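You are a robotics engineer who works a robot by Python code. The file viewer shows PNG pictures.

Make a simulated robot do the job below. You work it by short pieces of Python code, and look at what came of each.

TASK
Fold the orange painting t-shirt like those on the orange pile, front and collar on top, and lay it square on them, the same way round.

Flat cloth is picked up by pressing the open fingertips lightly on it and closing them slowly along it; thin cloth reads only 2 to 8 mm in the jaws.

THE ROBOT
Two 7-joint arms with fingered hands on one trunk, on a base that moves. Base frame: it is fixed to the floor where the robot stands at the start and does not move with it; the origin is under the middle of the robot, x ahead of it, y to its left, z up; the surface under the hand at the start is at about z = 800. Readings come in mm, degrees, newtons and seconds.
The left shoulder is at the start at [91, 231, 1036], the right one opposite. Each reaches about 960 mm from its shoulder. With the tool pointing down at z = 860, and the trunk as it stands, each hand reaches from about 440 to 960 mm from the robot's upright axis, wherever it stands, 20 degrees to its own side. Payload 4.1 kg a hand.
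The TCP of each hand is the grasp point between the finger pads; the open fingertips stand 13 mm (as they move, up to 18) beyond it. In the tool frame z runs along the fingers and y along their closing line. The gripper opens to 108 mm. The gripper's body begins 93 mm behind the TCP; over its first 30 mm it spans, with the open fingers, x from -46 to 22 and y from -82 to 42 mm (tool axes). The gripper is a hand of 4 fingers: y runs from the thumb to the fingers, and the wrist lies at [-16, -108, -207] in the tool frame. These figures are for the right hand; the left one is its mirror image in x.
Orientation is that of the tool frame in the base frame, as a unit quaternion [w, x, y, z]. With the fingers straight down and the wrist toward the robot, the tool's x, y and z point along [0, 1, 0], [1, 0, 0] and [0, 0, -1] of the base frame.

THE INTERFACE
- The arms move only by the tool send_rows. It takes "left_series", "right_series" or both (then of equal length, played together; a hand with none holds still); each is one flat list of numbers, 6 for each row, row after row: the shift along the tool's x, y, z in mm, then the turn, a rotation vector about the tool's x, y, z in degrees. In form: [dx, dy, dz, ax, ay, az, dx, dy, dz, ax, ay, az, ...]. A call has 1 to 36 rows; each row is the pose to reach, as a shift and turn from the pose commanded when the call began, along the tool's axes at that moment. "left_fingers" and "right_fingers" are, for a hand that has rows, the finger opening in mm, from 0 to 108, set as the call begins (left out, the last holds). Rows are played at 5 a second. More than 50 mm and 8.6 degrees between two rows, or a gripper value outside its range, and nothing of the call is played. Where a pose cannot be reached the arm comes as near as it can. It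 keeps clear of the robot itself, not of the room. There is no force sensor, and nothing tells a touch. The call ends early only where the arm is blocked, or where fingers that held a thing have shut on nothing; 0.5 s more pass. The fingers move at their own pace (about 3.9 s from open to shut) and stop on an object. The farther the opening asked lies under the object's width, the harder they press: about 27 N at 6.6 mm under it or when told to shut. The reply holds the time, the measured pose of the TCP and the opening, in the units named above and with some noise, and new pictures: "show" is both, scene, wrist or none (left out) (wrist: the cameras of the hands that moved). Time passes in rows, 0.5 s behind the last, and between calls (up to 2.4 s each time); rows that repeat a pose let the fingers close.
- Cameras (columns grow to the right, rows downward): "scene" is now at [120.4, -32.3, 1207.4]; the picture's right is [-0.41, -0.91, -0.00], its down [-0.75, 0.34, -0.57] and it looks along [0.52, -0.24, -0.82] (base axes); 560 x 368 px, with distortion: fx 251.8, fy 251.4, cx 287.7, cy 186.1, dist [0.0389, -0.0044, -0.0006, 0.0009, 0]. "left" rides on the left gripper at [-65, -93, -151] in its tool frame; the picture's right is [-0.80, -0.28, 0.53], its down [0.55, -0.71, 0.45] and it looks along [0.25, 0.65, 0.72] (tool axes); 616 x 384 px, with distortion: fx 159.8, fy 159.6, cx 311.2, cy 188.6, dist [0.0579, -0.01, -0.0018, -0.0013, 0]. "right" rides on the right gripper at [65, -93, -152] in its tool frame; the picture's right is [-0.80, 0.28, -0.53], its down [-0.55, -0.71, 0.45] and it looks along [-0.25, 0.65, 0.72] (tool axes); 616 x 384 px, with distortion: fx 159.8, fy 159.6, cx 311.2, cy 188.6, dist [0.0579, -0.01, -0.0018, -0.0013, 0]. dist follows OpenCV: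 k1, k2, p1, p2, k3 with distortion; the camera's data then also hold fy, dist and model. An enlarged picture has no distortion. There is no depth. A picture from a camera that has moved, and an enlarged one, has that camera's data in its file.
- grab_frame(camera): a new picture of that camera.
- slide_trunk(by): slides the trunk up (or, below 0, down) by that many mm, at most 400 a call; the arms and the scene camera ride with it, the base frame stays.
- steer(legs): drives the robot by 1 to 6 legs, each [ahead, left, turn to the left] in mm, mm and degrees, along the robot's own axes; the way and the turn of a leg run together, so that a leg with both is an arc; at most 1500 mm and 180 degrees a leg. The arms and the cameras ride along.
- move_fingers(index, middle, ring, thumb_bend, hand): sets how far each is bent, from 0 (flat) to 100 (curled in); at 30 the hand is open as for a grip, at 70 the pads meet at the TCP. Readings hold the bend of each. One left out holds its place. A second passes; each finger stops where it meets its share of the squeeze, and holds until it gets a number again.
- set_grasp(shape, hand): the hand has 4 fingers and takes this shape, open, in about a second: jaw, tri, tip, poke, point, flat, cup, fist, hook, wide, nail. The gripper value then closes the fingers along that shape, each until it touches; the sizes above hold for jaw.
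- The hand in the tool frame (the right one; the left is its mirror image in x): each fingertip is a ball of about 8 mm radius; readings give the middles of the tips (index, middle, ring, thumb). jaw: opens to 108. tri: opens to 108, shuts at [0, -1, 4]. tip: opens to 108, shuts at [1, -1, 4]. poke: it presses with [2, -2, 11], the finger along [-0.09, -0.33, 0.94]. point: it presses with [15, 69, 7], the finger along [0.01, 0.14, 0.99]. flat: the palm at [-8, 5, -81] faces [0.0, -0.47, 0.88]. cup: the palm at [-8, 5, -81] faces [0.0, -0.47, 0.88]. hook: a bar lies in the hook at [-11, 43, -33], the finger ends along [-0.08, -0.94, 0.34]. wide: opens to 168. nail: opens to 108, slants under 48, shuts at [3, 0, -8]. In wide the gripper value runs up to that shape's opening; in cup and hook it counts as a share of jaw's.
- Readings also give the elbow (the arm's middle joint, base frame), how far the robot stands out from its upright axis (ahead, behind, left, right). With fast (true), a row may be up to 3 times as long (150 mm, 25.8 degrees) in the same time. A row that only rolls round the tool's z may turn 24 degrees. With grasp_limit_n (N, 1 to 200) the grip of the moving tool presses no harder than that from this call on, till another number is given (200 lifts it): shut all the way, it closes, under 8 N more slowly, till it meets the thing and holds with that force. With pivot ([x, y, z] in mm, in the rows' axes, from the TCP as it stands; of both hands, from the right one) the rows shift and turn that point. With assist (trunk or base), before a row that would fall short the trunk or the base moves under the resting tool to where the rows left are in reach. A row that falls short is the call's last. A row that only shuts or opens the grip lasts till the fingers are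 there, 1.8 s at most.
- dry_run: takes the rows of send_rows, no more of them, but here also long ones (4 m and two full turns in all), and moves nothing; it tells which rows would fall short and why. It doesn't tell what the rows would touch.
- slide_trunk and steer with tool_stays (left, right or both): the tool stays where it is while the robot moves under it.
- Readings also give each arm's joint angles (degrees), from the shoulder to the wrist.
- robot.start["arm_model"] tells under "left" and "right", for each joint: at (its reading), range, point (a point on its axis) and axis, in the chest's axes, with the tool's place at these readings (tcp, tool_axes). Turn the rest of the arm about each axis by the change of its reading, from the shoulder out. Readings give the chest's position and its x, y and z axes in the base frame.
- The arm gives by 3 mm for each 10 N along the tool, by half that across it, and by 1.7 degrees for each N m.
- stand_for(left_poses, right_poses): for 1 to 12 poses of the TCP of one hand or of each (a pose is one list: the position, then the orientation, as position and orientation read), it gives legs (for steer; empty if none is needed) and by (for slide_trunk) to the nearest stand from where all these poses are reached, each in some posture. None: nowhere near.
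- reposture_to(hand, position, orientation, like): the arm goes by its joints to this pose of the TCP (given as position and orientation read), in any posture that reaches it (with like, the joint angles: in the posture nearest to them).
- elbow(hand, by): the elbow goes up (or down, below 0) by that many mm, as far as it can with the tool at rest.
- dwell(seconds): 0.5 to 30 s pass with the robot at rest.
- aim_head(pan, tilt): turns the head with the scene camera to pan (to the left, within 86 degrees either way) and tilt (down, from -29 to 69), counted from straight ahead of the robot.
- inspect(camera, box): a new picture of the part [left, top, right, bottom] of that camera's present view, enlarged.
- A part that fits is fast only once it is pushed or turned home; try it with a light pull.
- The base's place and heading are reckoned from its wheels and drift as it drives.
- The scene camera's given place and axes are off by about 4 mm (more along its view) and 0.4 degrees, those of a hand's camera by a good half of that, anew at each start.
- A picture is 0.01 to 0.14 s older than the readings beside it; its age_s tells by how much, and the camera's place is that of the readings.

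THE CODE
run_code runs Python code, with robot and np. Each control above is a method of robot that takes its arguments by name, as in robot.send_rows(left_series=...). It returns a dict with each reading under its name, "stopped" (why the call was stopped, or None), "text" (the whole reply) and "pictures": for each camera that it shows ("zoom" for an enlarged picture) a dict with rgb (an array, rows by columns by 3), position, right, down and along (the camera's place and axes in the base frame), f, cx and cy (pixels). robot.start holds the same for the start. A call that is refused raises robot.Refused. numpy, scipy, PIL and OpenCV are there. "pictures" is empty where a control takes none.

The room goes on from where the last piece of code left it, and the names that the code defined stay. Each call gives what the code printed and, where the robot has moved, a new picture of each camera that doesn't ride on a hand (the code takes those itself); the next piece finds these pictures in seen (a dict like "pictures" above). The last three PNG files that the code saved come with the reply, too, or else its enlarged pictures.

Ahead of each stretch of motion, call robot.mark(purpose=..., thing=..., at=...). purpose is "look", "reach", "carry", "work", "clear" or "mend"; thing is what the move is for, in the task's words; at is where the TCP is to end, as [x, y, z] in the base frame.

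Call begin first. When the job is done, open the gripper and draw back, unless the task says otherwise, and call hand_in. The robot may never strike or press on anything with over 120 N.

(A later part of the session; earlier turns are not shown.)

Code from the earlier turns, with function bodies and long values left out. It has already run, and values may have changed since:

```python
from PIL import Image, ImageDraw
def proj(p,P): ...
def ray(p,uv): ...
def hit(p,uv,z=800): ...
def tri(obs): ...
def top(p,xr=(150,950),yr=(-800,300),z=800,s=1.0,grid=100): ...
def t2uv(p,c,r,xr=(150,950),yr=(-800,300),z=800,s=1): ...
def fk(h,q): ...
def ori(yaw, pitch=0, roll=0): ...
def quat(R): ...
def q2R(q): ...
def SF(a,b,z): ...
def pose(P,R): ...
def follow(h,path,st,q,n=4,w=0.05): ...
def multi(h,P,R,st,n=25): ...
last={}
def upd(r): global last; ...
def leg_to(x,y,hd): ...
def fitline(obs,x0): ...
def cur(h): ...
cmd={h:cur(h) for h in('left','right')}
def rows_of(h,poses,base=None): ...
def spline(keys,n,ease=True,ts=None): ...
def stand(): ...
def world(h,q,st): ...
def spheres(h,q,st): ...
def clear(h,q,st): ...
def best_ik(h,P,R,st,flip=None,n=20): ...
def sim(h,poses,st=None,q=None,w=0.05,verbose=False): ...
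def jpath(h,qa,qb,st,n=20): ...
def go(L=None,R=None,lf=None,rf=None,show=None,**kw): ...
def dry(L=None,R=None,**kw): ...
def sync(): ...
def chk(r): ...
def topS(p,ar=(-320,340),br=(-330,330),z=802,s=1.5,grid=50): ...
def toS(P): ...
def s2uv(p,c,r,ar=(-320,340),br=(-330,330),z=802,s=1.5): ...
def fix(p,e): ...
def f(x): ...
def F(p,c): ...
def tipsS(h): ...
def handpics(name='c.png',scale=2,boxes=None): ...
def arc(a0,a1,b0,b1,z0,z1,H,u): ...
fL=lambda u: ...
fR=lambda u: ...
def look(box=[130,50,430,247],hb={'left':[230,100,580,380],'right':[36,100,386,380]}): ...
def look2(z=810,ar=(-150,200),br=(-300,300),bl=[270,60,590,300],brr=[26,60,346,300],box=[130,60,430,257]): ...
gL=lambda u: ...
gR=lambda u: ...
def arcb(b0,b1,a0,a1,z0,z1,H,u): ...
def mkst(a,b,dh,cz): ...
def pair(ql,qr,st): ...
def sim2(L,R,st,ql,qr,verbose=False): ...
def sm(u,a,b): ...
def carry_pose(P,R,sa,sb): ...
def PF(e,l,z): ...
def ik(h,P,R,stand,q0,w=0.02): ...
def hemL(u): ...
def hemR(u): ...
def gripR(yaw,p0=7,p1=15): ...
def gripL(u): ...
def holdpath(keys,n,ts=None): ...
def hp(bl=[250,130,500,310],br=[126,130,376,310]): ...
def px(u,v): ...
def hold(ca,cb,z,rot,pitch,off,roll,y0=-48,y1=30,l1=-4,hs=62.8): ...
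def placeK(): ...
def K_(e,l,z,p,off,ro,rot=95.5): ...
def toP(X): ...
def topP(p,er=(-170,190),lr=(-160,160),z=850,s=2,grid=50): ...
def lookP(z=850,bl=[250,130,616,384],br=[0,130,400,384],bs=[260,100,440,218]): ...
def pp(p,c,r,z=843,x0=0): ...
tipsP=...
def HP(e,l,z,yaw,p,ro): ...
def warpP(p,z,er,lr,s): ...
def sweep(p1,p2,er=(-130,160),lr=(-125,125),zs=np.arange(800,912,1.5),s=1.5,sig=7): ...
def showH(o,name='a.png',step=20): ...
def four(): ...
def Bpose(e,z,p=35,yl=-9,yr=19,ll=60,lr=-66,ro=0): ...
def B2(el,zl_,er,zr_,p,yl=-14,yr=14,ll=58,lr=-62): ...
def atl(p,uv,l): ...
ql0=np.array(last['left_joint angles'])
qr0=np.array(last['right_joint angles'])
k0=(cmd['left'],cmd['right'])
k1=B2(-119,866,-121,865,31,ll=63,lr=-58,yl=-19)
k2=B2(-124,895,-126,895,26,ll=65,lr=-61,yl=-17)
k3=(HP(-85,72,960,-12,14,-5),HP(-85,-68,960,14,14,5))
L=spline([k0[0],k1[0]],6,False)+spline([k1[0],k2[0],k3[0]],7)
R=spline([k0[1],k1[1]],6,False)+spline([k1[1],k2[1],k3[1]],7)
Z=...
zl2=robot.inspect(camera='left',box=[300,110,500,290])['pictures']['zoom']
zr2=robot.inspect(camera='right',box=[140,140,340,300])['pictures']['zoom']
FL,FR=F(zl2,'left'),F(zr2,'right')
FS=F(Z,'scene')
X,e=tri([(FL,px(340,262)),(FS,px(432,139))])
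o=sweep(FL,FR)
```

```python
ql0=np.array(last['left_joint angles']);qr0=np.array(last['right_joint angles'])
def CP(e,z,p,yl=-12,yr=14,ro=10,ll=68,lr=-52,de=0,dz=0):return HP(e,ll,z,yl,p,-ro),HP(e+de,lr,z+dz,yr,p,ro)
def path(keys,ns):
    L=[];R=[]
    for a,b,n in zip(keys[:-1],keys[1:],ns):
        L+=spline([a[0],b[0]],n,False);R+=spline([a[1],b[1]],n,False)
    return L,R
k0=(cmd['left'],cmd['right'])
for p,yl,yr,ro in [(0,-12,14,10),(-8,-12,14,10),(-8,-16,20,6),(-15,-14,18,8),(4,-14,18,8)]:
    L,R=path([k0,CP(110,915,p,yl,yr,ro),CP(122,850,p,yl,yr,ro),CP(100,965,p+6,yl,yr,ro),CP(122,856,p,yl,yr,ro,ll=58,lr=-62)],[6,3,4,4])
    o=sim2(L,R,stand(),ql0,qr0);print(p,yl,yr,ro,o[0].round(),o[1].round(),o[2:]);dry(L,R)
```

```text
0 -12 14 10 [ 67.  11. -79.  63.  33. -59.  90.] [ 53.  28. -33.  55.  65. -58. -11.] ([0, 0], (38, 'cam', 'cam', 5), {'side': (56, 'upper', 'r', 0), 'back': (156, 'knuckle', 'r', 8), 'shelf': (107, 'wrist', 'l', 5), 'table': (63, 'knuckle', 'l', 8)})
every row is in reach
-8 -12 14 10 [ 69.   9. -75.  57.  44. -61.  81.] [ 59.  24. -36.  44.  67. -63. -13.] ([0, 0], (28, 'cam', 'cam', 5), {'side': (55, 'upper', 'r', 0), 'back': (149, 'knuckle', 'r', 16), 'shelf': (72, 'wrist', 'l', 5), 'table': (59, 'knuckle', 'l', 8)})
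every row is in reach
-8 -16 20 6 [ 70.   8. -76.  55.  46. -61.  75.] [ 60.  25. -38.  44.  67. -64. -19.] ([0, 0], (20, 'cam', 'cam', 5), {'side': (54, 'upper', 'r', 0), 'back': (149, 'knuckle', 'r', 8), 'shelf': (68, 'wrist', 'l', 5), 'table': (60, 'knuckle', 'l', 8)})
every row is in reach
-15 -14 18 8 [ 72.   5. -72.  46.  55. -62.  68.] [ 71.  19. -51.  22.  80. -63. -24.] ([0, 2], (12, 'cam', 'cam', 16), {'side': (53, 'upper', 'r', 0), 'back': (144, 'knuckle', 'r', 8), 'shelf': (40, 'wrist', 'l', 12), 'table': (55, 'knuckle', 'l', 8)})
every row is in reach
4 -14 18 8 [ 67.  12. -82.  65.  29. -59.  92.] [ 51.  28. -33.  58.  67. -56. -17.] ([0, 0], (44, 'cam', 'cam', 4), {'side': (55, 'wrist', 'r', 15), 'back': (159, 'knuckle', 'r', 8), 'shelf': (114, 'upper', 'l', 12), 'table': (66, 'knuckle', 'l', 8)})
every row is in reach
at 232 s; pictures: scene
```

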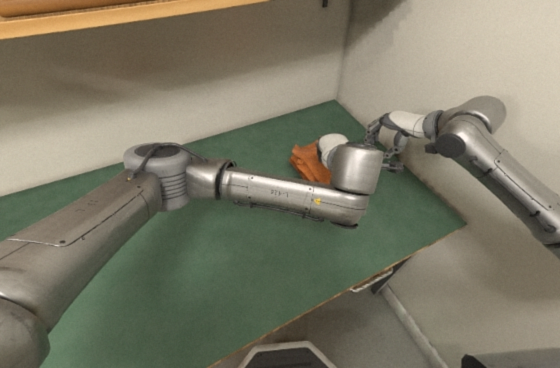

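```python
k1=CP(40,945,3,-13,15,9,ll=70,lr=-58);k2=CP(120,905,-6,-13,15,10)
L=spline([k0[0],k1[0],k2[0]],10);R=spline([k0[1],k1[1],k2[1]],10)
print(sim2(L,R,stand(),ql0,qr0)[2:])
if dry(L,R):
    robot.mark(purpose='mend',thing='collar of the orange painting t-shirt (free the hem)',at=PF(122,68,850).round().tolist())
    r=go(L,R)
    print(tipsP('left'));print(tipsP('right'))
    zl,zr,zs=lookP(z=855,bl=[280,110,520,300],br=[100,110,340,300])
```

```text
([0, 0], (33, 'cam', 'cam', 9), {'side': (52, 'upper', 'r', 0), 'back': (153, 'knuckle', 'r', 9), 'shelf': (81, 'wrist', 'l', 9), 'table': (115, 'knuckle', 'l', 9)})
every row is in reach
left pos [ 463.4 -573.8  905.6] err [ 0.7 -0.7  0.6] ang 0.2 w 34.4 q [ 69  14 -71  69  40 -68  83] chest 1252.5
right pos [ 425.1 -687.9  905.2] err [-0.1 -0.8  0.2] ang 0.2 w 33.6 q [ 57  30 -36  60  66 -68  -5] chest 1252.5
[[140.5  51.9 900.6]
 [145.1  68.6 896.9]
 [152.6  86.7 898. ]
 [ 97.3  76.9 904.2]]
[[142.3 -38.5 900.6]
 [145.6 -56.6 897.7]
 [148.5 -76.1 896.3]
 [ 95.1 -58.  904.3]]
at 235 s; pictures: scene, b.png, c.png, a.png
```

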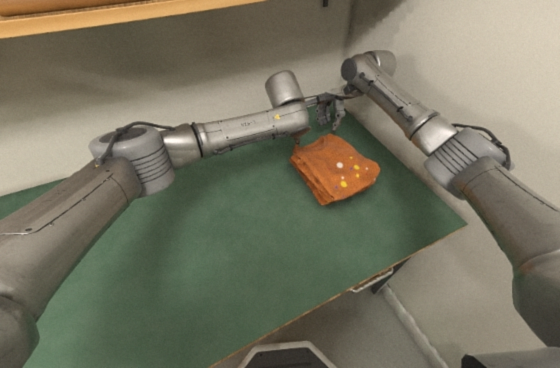

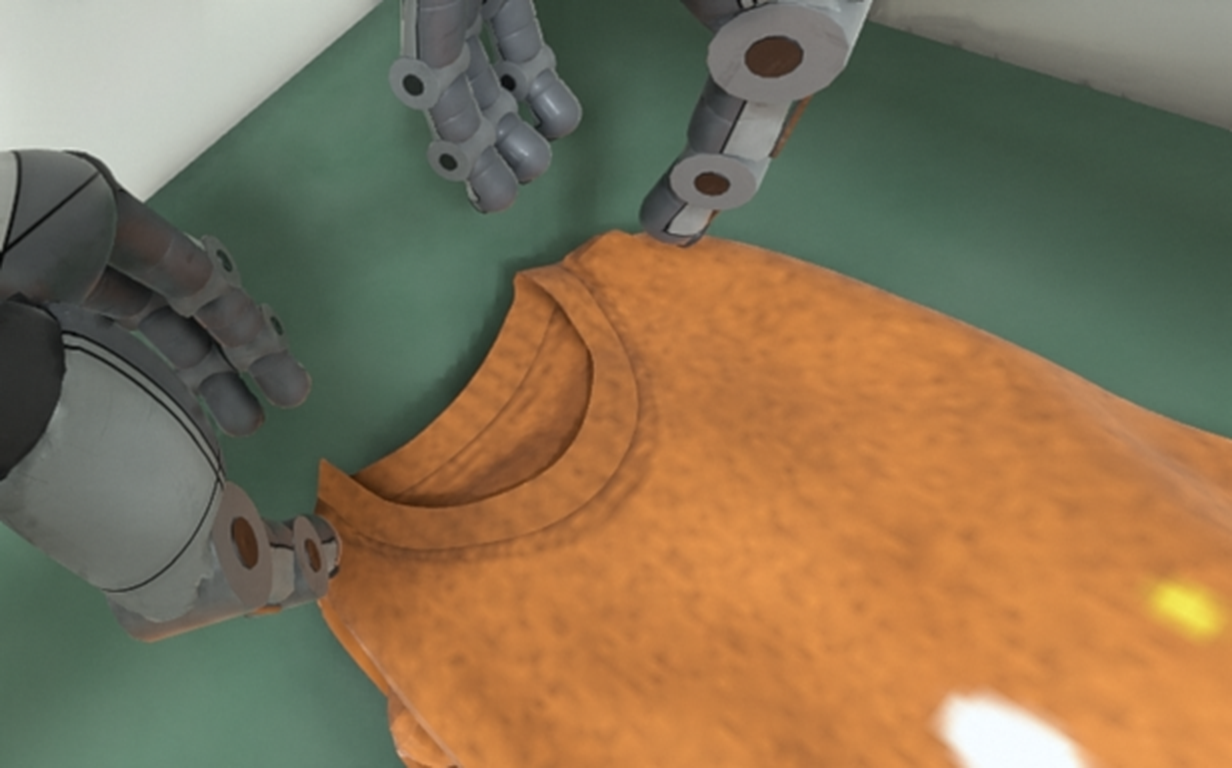

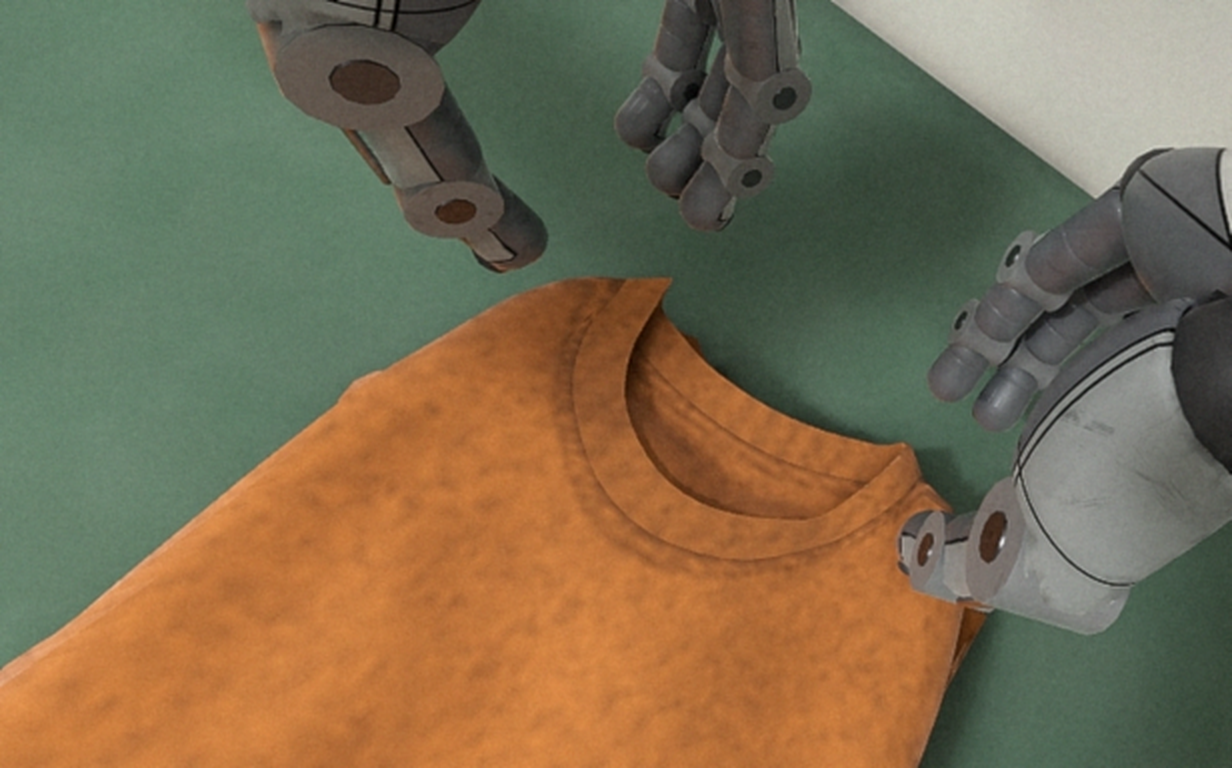

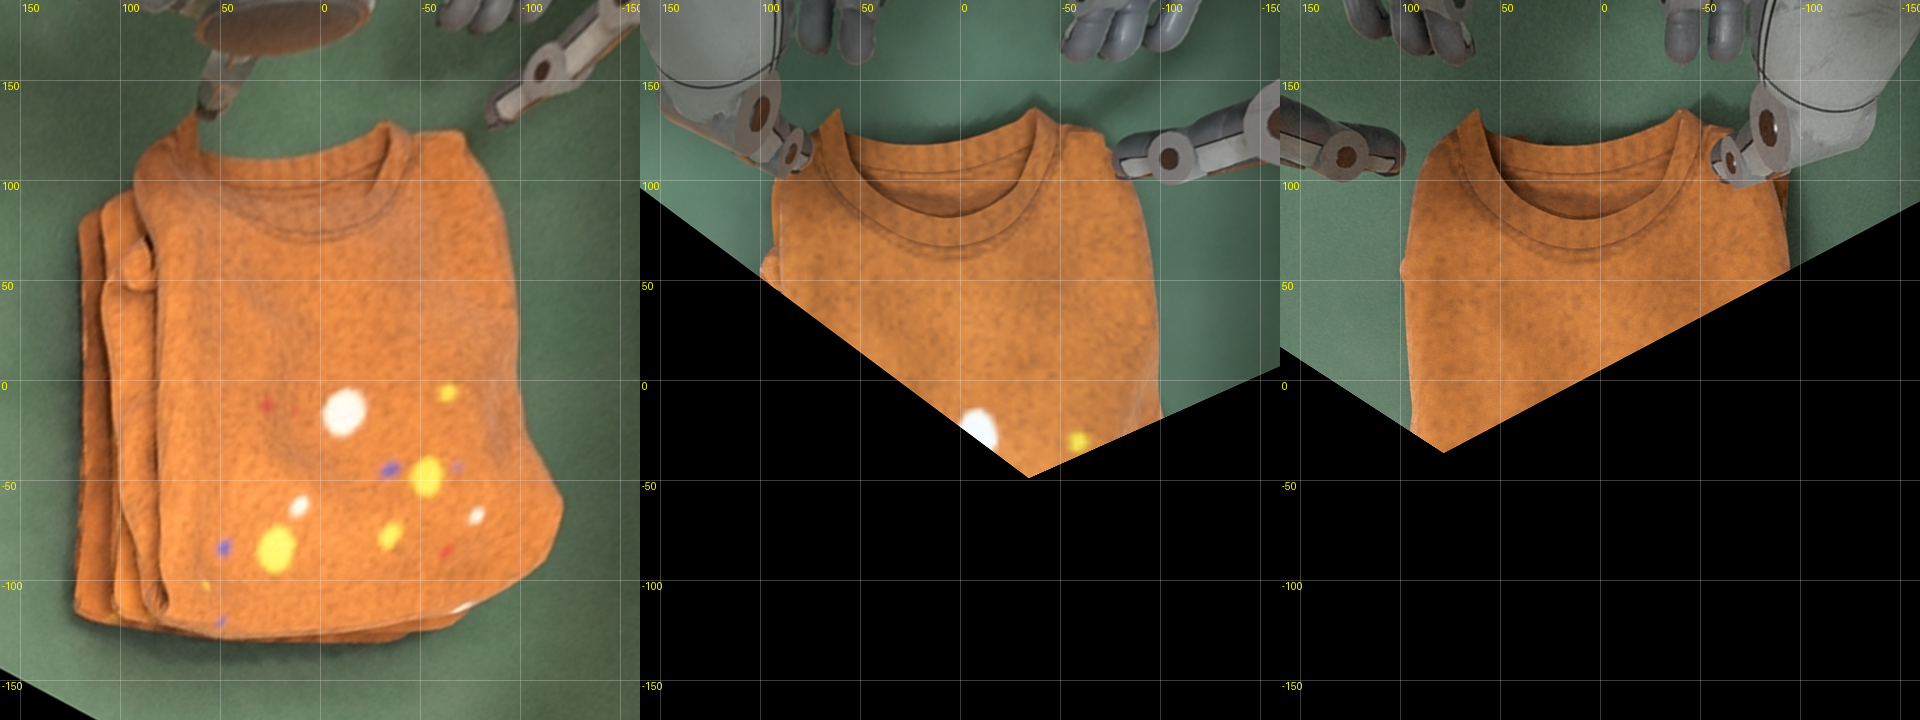

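```python
FL,FR=F(zl,'left'),F(zr,'right')
for nm,a,b in [('L tip',(323,459),(671,278)),('R tip',(517,274),(903,444))]:
    X,e=tri([(FL,px(*a)),(FR,px(*b))]);print(nm,toP(X).round(1),np.round(e,1))
o=sweep(FL,FR,er=(20,160),zs=np.arange(815,892,1.),s=2,sig=8);showH(o,step=10)
Z=robot.inspect(camera='scene',box=[280,128,390,212])['pictures']['zoom'];Image.fromarray(Z['rgb']).resize((1400,920),Image.LANCZOS).save('d.png')
Z2=robot.inspect(camera='scene',box=[285,140,335,185])['pictures']['zoom'];Image.fromarray(Z2['rgb']).resize((1120,736),Image.LANCZOS).save('c.png')
```

```text
L tip [134.1  60.4 859.1] [0.2 0.2]
R tip [138.5 -39.7 848.6] [0.5 0.5]
e\l    90   75   60   45   30   15    0  -15  -30  -45  -60  -75  -90
 140    .    .  856    .    .  822  822  827  831  845    .    .    .
 130    .  857  857  847  829  816  832  837  839  850  852    .  823
 120    .  858  854  847  846  843  842  843  842  852  862  819    .
 110    .    .  853  850  867  866  817  840  851  852    .    .  855
 100    .    .  858  856  847  844  830  844  852  852    .  876  854
  90    .    .  862  860  862  862  851  855  856  855  856  860  856
  80    .  873  867  866  865  871  854  861  859  859  857  862  857
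  70    .  875  872  869  868  867  865  862  863  862  859  863  857
  60    .  878  873  868  870  870  848  868  867  863  860  865  858
  50    .  879  874  869  867  868  871  871  869    .  862    .    .
  40    .    .  874  870  867  868  870  869  868    .    .    .    .
  30    .    .    .  872  869  866    .  869    .    .    .    .    .
at 235 s; pictures: a.png, d.png, c.png
```

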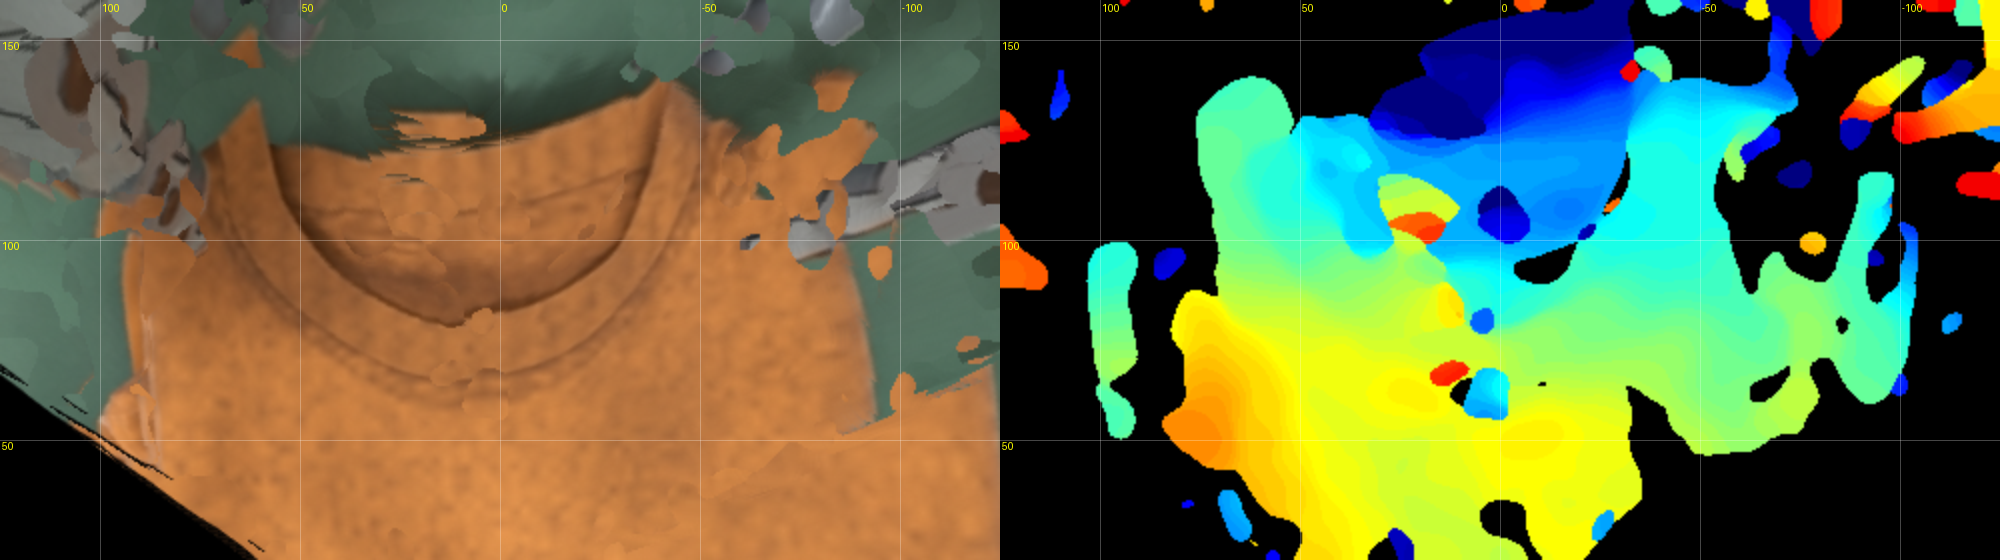

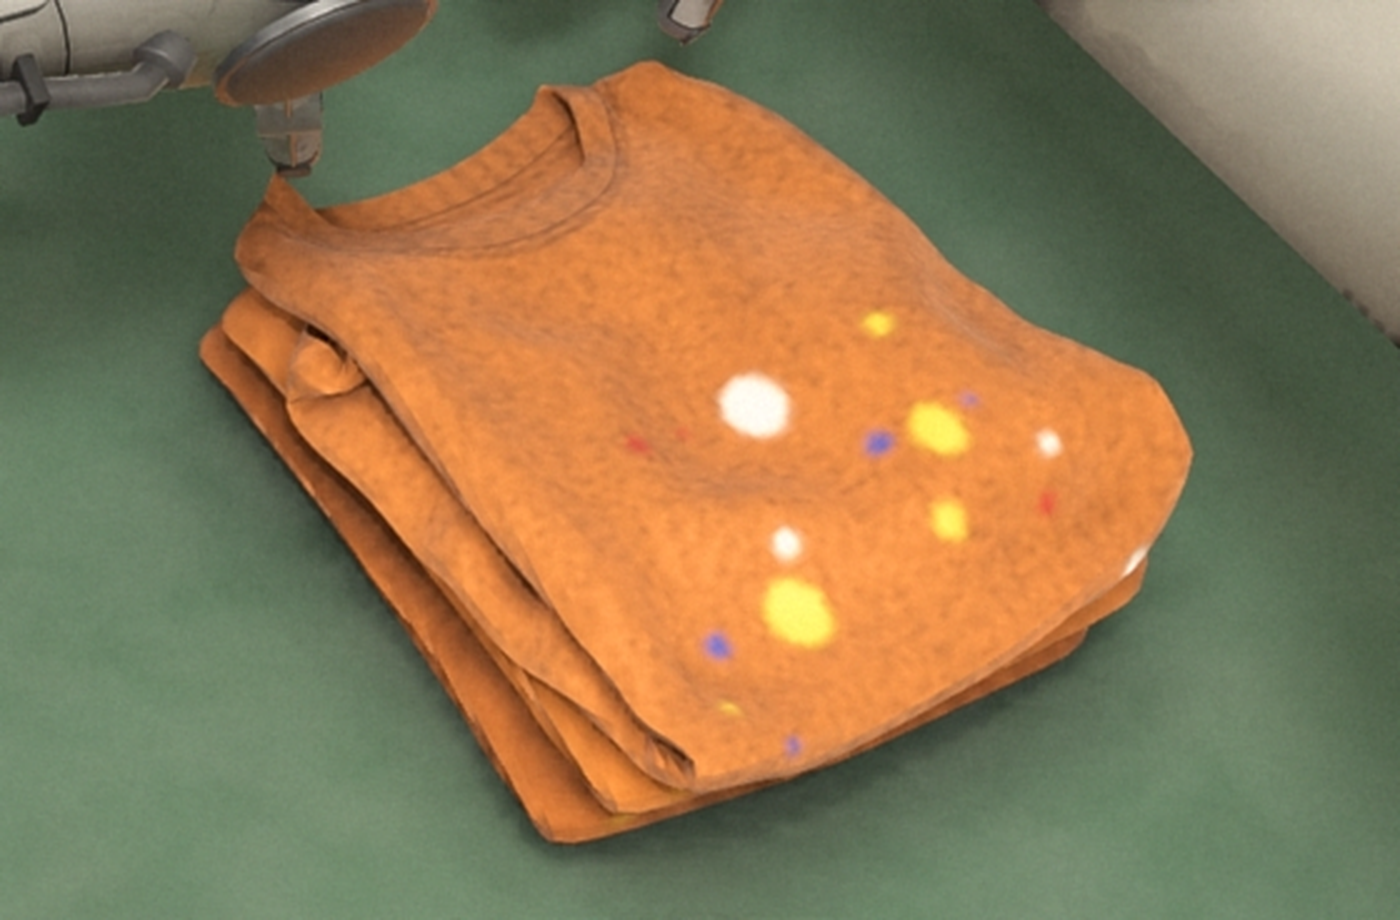

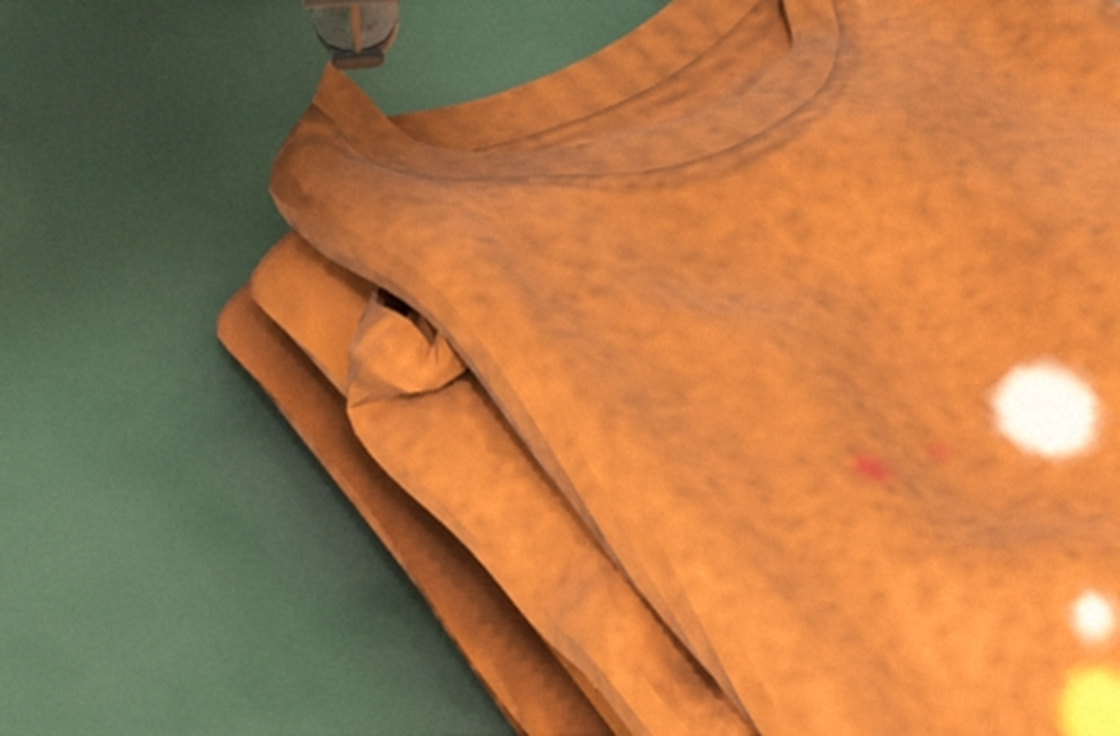

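```python
k0=(cmd['left'],cmd['right'])
k1=CP(124,853,-6,-13,15,10,ll=66,lr=-48,de=2,dz=-3.5)
k2=CP(123,854,-6,-13,15,10,ll=66,lr=-48,de=2,dz=-3)
L=spline([k0[0],k1[0]],5);R=spline([k0[1],k1[1]],5)
r=go(L,R)
print(tipsP('left'));print(tipsP('right'))
zl,zr,zs=lookP(z=855,bl=[280,130,460,270],br=[150,130,340,270])
```

```text
left pos [ 466.4 -576.8  854.6] err [ 0.5 -0.5  1.6] ang 0.1 w 34.6 q [ 67  11 -74  61  39 -61  82] chest 1253.7
right pos [ 432.3 -686.6  854.2] err [ 0.1 -1.4  4.7] ang 0.4 w 34.4 q [ 57  26 -37  50  66 -63 -10] chest 1253.7
[[144.3  50.  849.5]
 [148.9  66.7 845.9]
 [156.4  84.8 847. ]
 [101.   75.  853.3]]
[[148.7 -35.  849.5]
 [152.  -53.1 846.6]
 [155.  -72.6 845.3]
 [101.3 -55.3 854. ]]
at 237 s; pictures: scene, b.png, c.png, a.png
```

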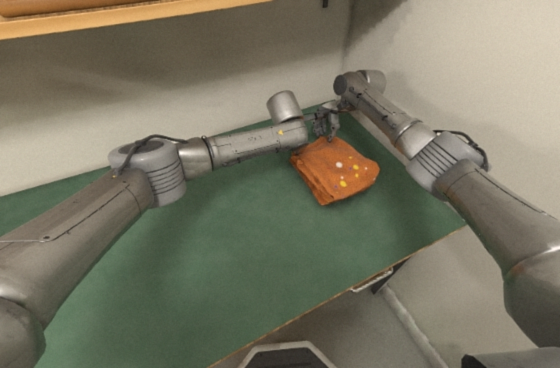

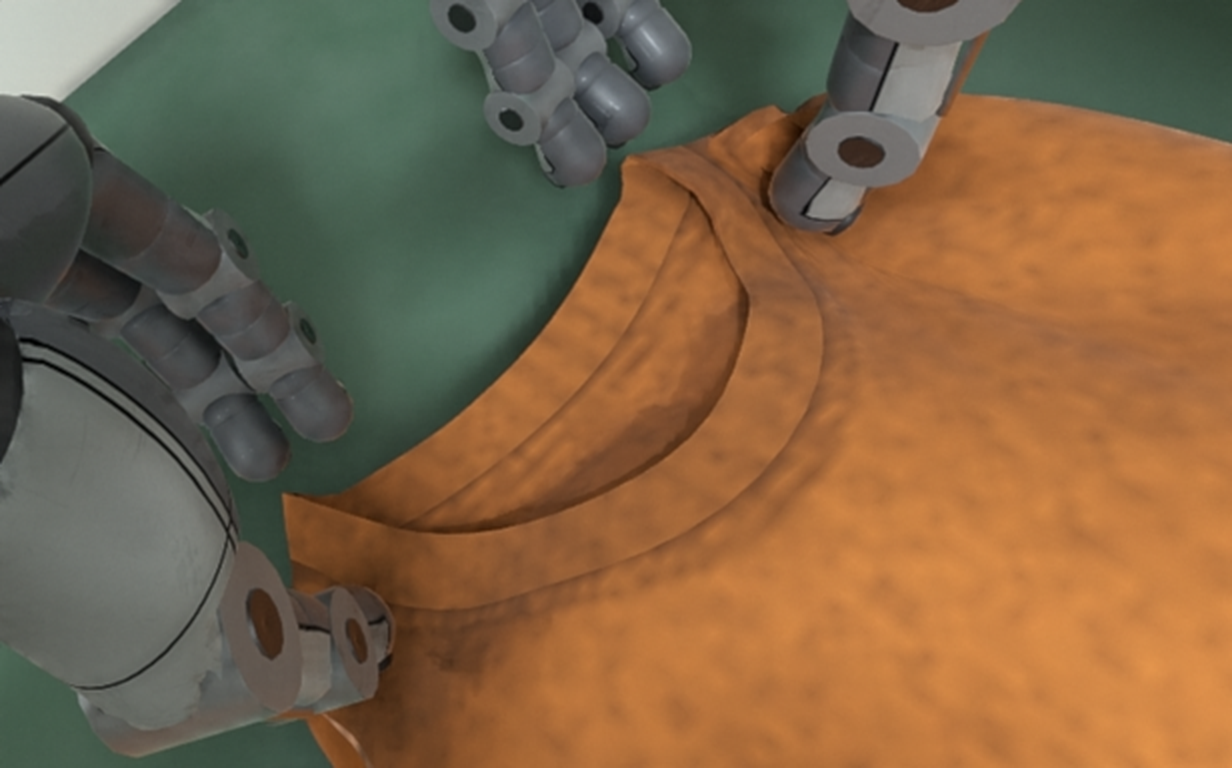

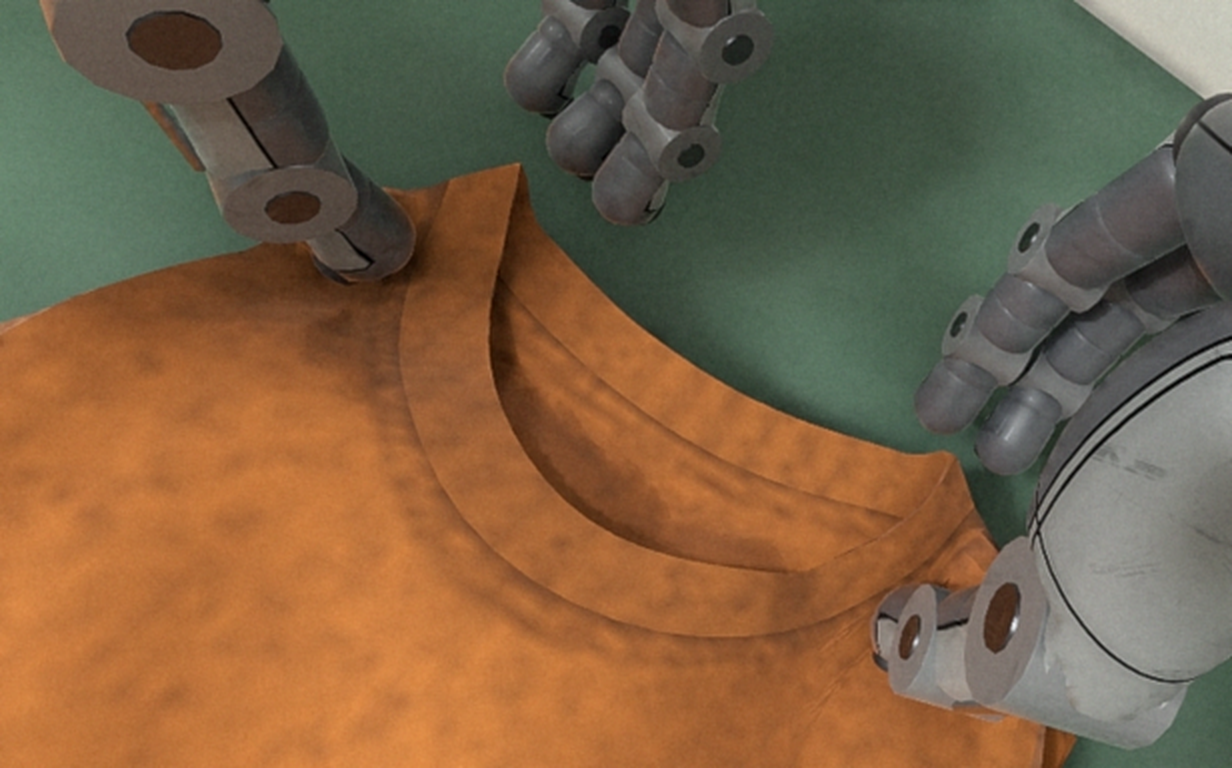

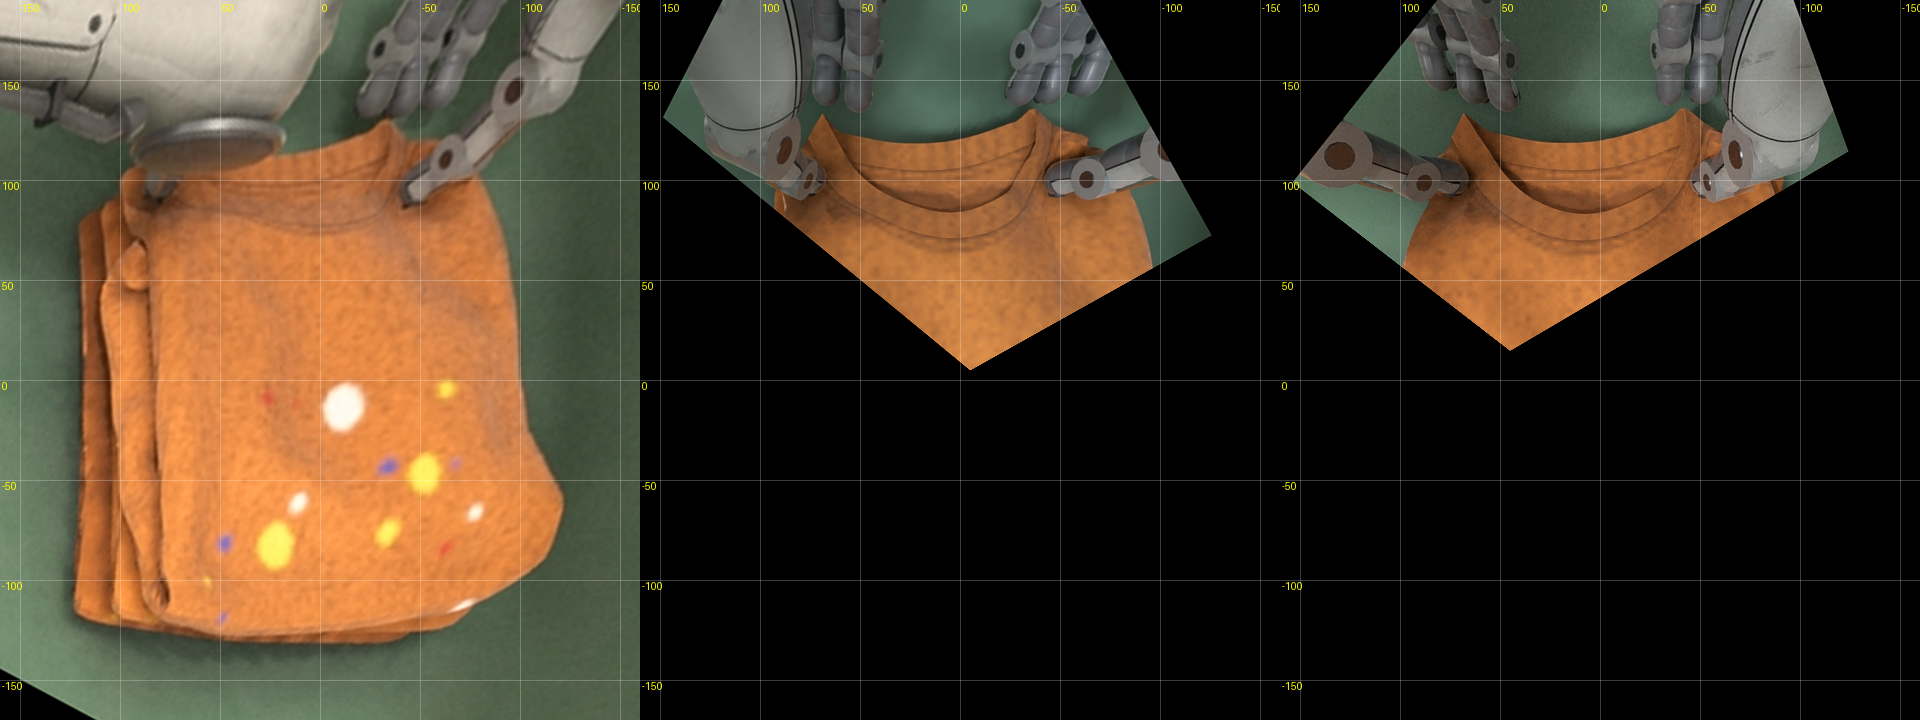

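```python
FL,FR=F(zl,'left'),F(zr,'right')
for nm,a,b in [('L tip',(283,493),(520,163)),('R tip',(625,157),(950,452))]:
    X,e=tri([(FL,px(*a)),(FR,px(*b))]);print(nm,toP(X).round(1),np.round(e,1))
ql0=np.array(last['left_joint angles']);qr0=np.array(last['right_joint angles'])
k0=(cmd['left'],cmd['right'])
k1=(HP(120,69,853,-13,-9,-10),HP(122,-48,852.5,15,-10,10))
k2=(HP(114,71,855,-13,-9,-10),HP(116,-49,854.5,15,-10,10))
L,R=path([k0,k1,k2],[2,5]);print(sim2(L,R,stand(),ql0,qr0)[2:]);dry(L,R)
```

```text
L tip [133.9  68.7 854.1] [0.1 0.1]
R tip [142.  -42.1 844.6] [0. 0.]
([0, 0], (26, 'cam', 'cam', 1), {'side': (78, 'wrist', 'r', 0), 'back': (147, 'knuckle', 'r', 0), 'shelf': (114, 'wrist', 'r', 1), 'table': (60, 'knuckle', 'r', 0)})
every row is in reach
at 240 s; pictures: scene
```

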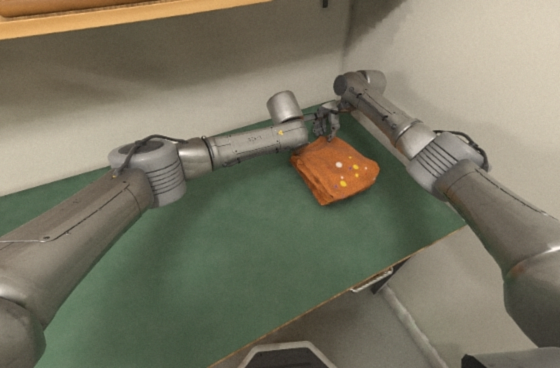

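```python
k1=(HP(120,69,853.5,-13,-9,-10),HP(123,-52,852,15,-11,10))
k2=(HP(114,71,855,-13,-9,-10),HP(116,-54,854,15,-11,10))
L,R=path([k0,k1,k2,k2],[2,4,2])
r=go(L,R,lf=0,rf=0)
print(last['left_fingertips'],last['right_fingertips'])
k3=(HP(114,69,880,-13,-6,-10),HP(116,-55,880,15,-7,10))
L=spline([k2[0],k3[0]],4);R=spline([k2[1],k3[1]],4)
r=go(L,R)
zl,zr,zs=lookP(z=870,bl=[280,130,460,270],br=[150,130,340,270])
Z=robot.inspect(camera='scene',box=[280,115,390,212])['pictures']['zoom'];Image.fromarray(Z['rgb']).resize((1400,920),Image.LANCZOS).save('a.png')
```

```text
left pos [ 459.1 -569.3  855.8] err [ 1.2 -0.9  0.8] ang 0.1 w 0.0 q [ 67  11 -72  63  42 -64  81] chest 1253.3
right pos [ 422.4 -689.1  854.9] err [ 1.6 -1.3  0.9] ang 0.3 w 13.0 q [ 60  25 -38  46  66 -67 -11] chest 1253.3
[[-7.4, 10.5, 3.3], [6.7, 6.9, 4.7], [28.3, 4.1, 0.0], [-2.5, -3.1, 3.0]] [[7.8, 7.6, 3.7], [-9.0, 10.3, 3.1], [-27.9, 6.1, 0.4], [0.1, -13.6, 1.6]]
left pos [ 458.1 -571.2  880.3] err [ 0.8 -0.9  0.3] ang 0.2 w 0.0 q [ 67  13 -72  68  39 -66  83] chest 1253.4
right pos [ 420.5 -689.7  880. ] err [ 0. -1.  0.] ang 0.1 w 2.3 q [ 56  29 -36  57  65 -67  -7] chest 1253.4
at 246 s; pictures: scene, b.png, c.png, a.png
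```

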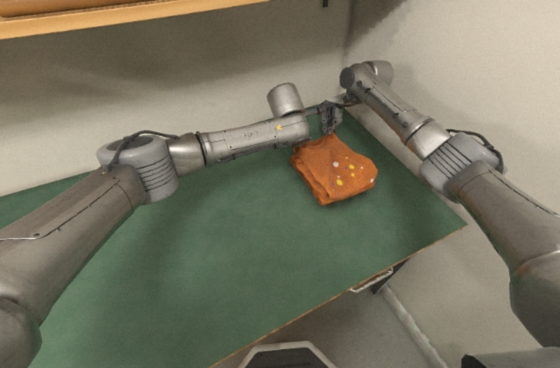

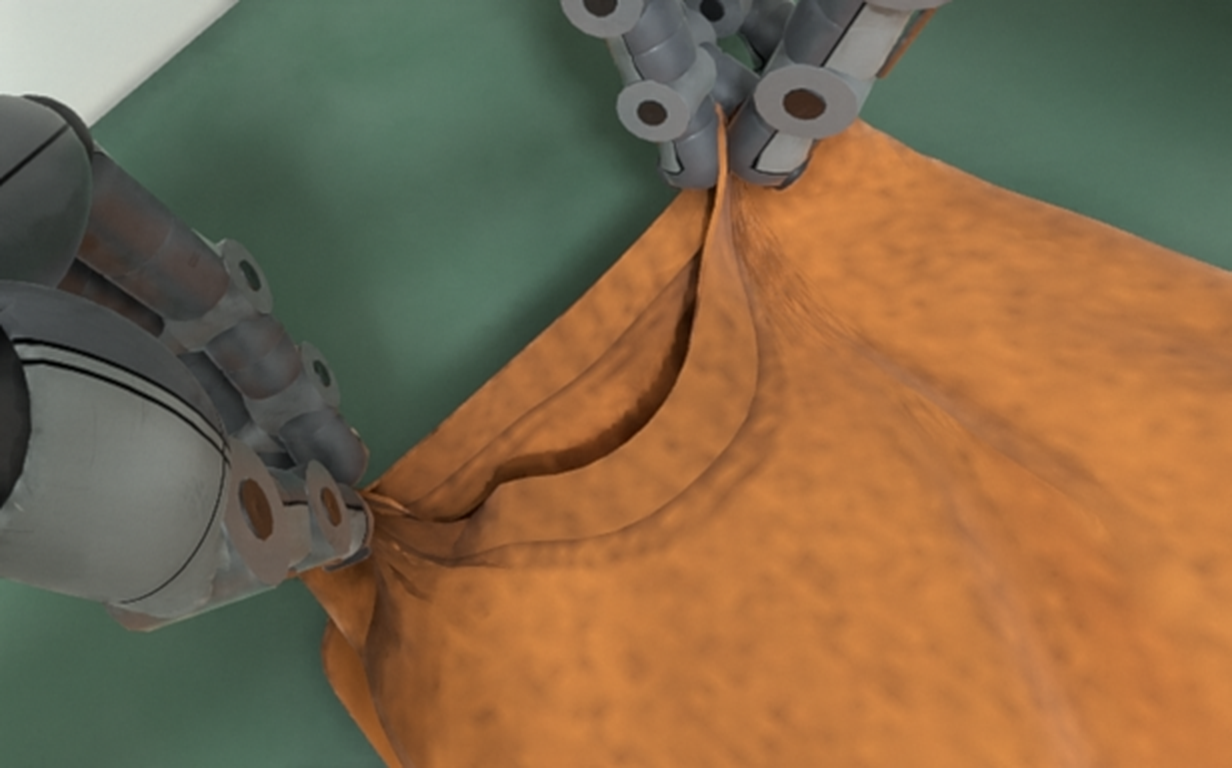

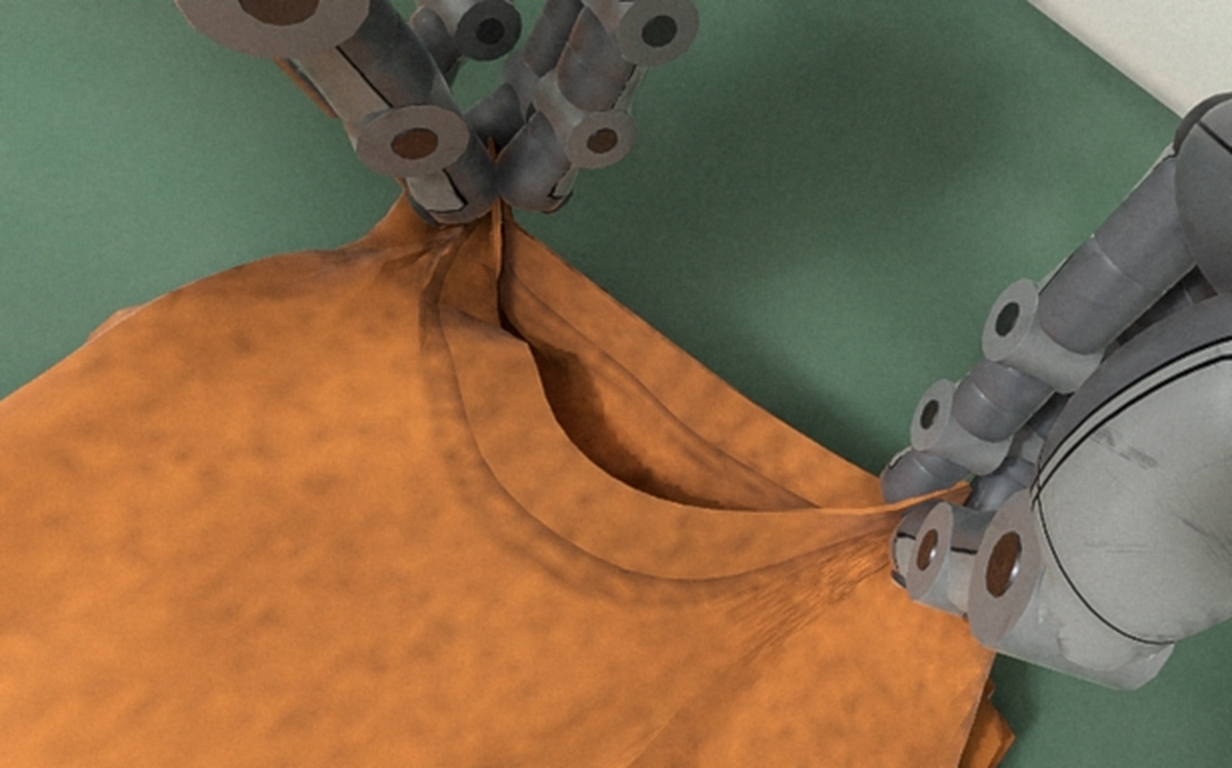

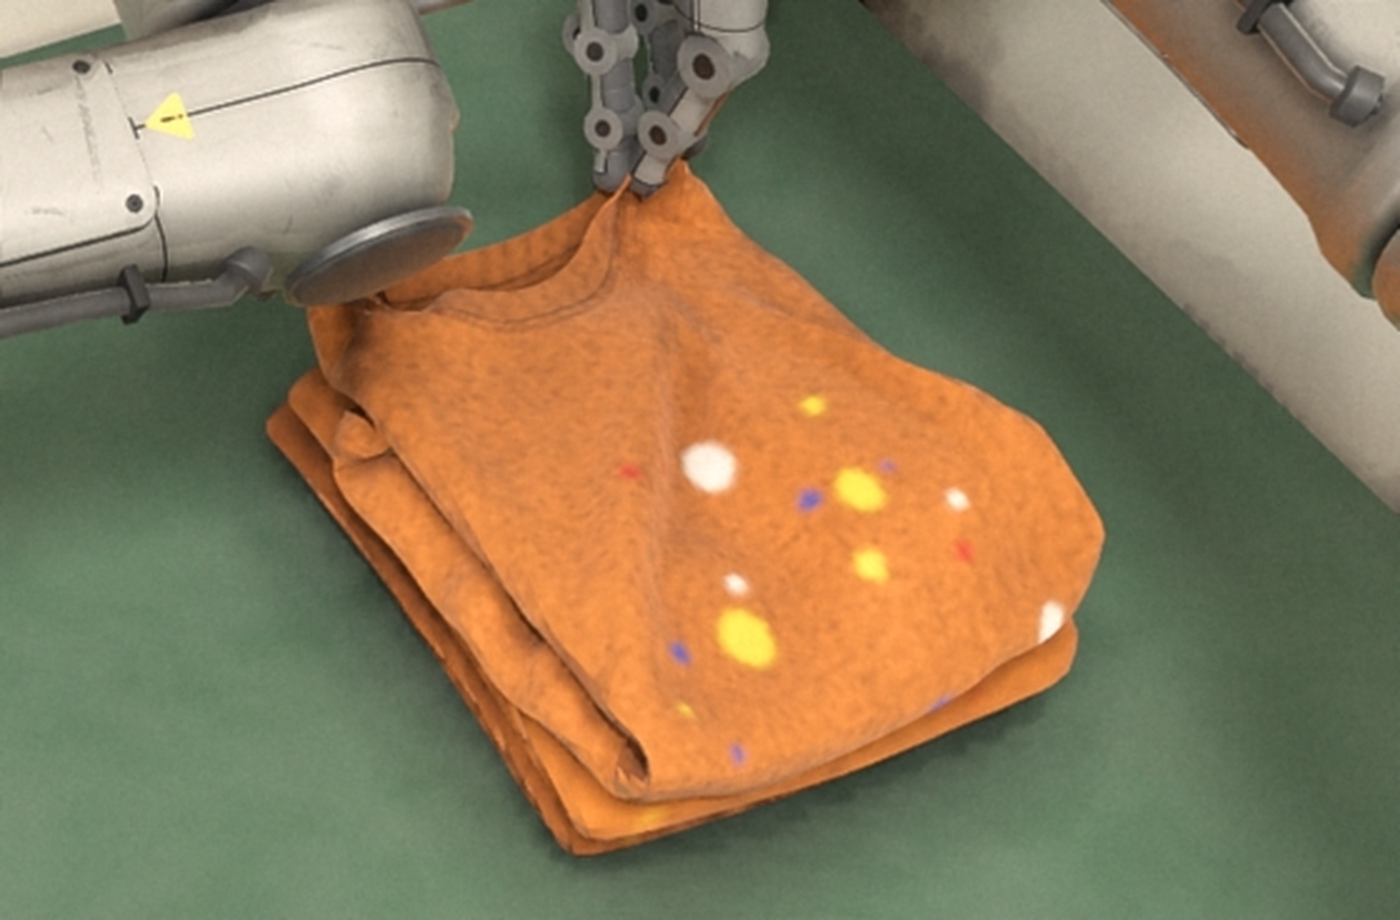

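```python
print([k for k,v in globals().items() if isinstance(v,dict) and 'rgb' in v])
Zprev=Z2
Zn=robot.inspect(camera='scene',box=[280,128,390,212])['pictures']['zoom']
Zn2=robot.inspect(camera='scene',box=[285,140,335,185])['pictures']['zoom']
Image.fromarray(Zn['rgb']).resize((1400,920),Image.LANCZOS).save('d.png')
Image.fromarray(np.hstack([topP(F(Zprev,'scene'),z=825),topP(F(Zn2,'scene'),z=825),topP(F(Zn,'scene'),z=825)])).save('a.png')
Image.fromarray(Zn2['rgb']).resize((1120,736),Image.LANCZOS).save('c.png')
```

```text
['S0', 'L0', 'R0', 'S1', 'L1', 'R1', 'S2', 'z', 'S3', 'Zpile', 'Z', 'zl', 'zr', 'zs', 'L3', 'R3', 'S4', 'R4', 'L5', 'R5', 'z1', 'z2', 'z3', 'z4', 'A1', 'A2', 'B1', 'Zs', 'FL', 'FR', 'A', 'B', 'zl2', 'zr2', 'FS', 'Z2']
at 249 s; pictures: d.png, a.png, c.png
```

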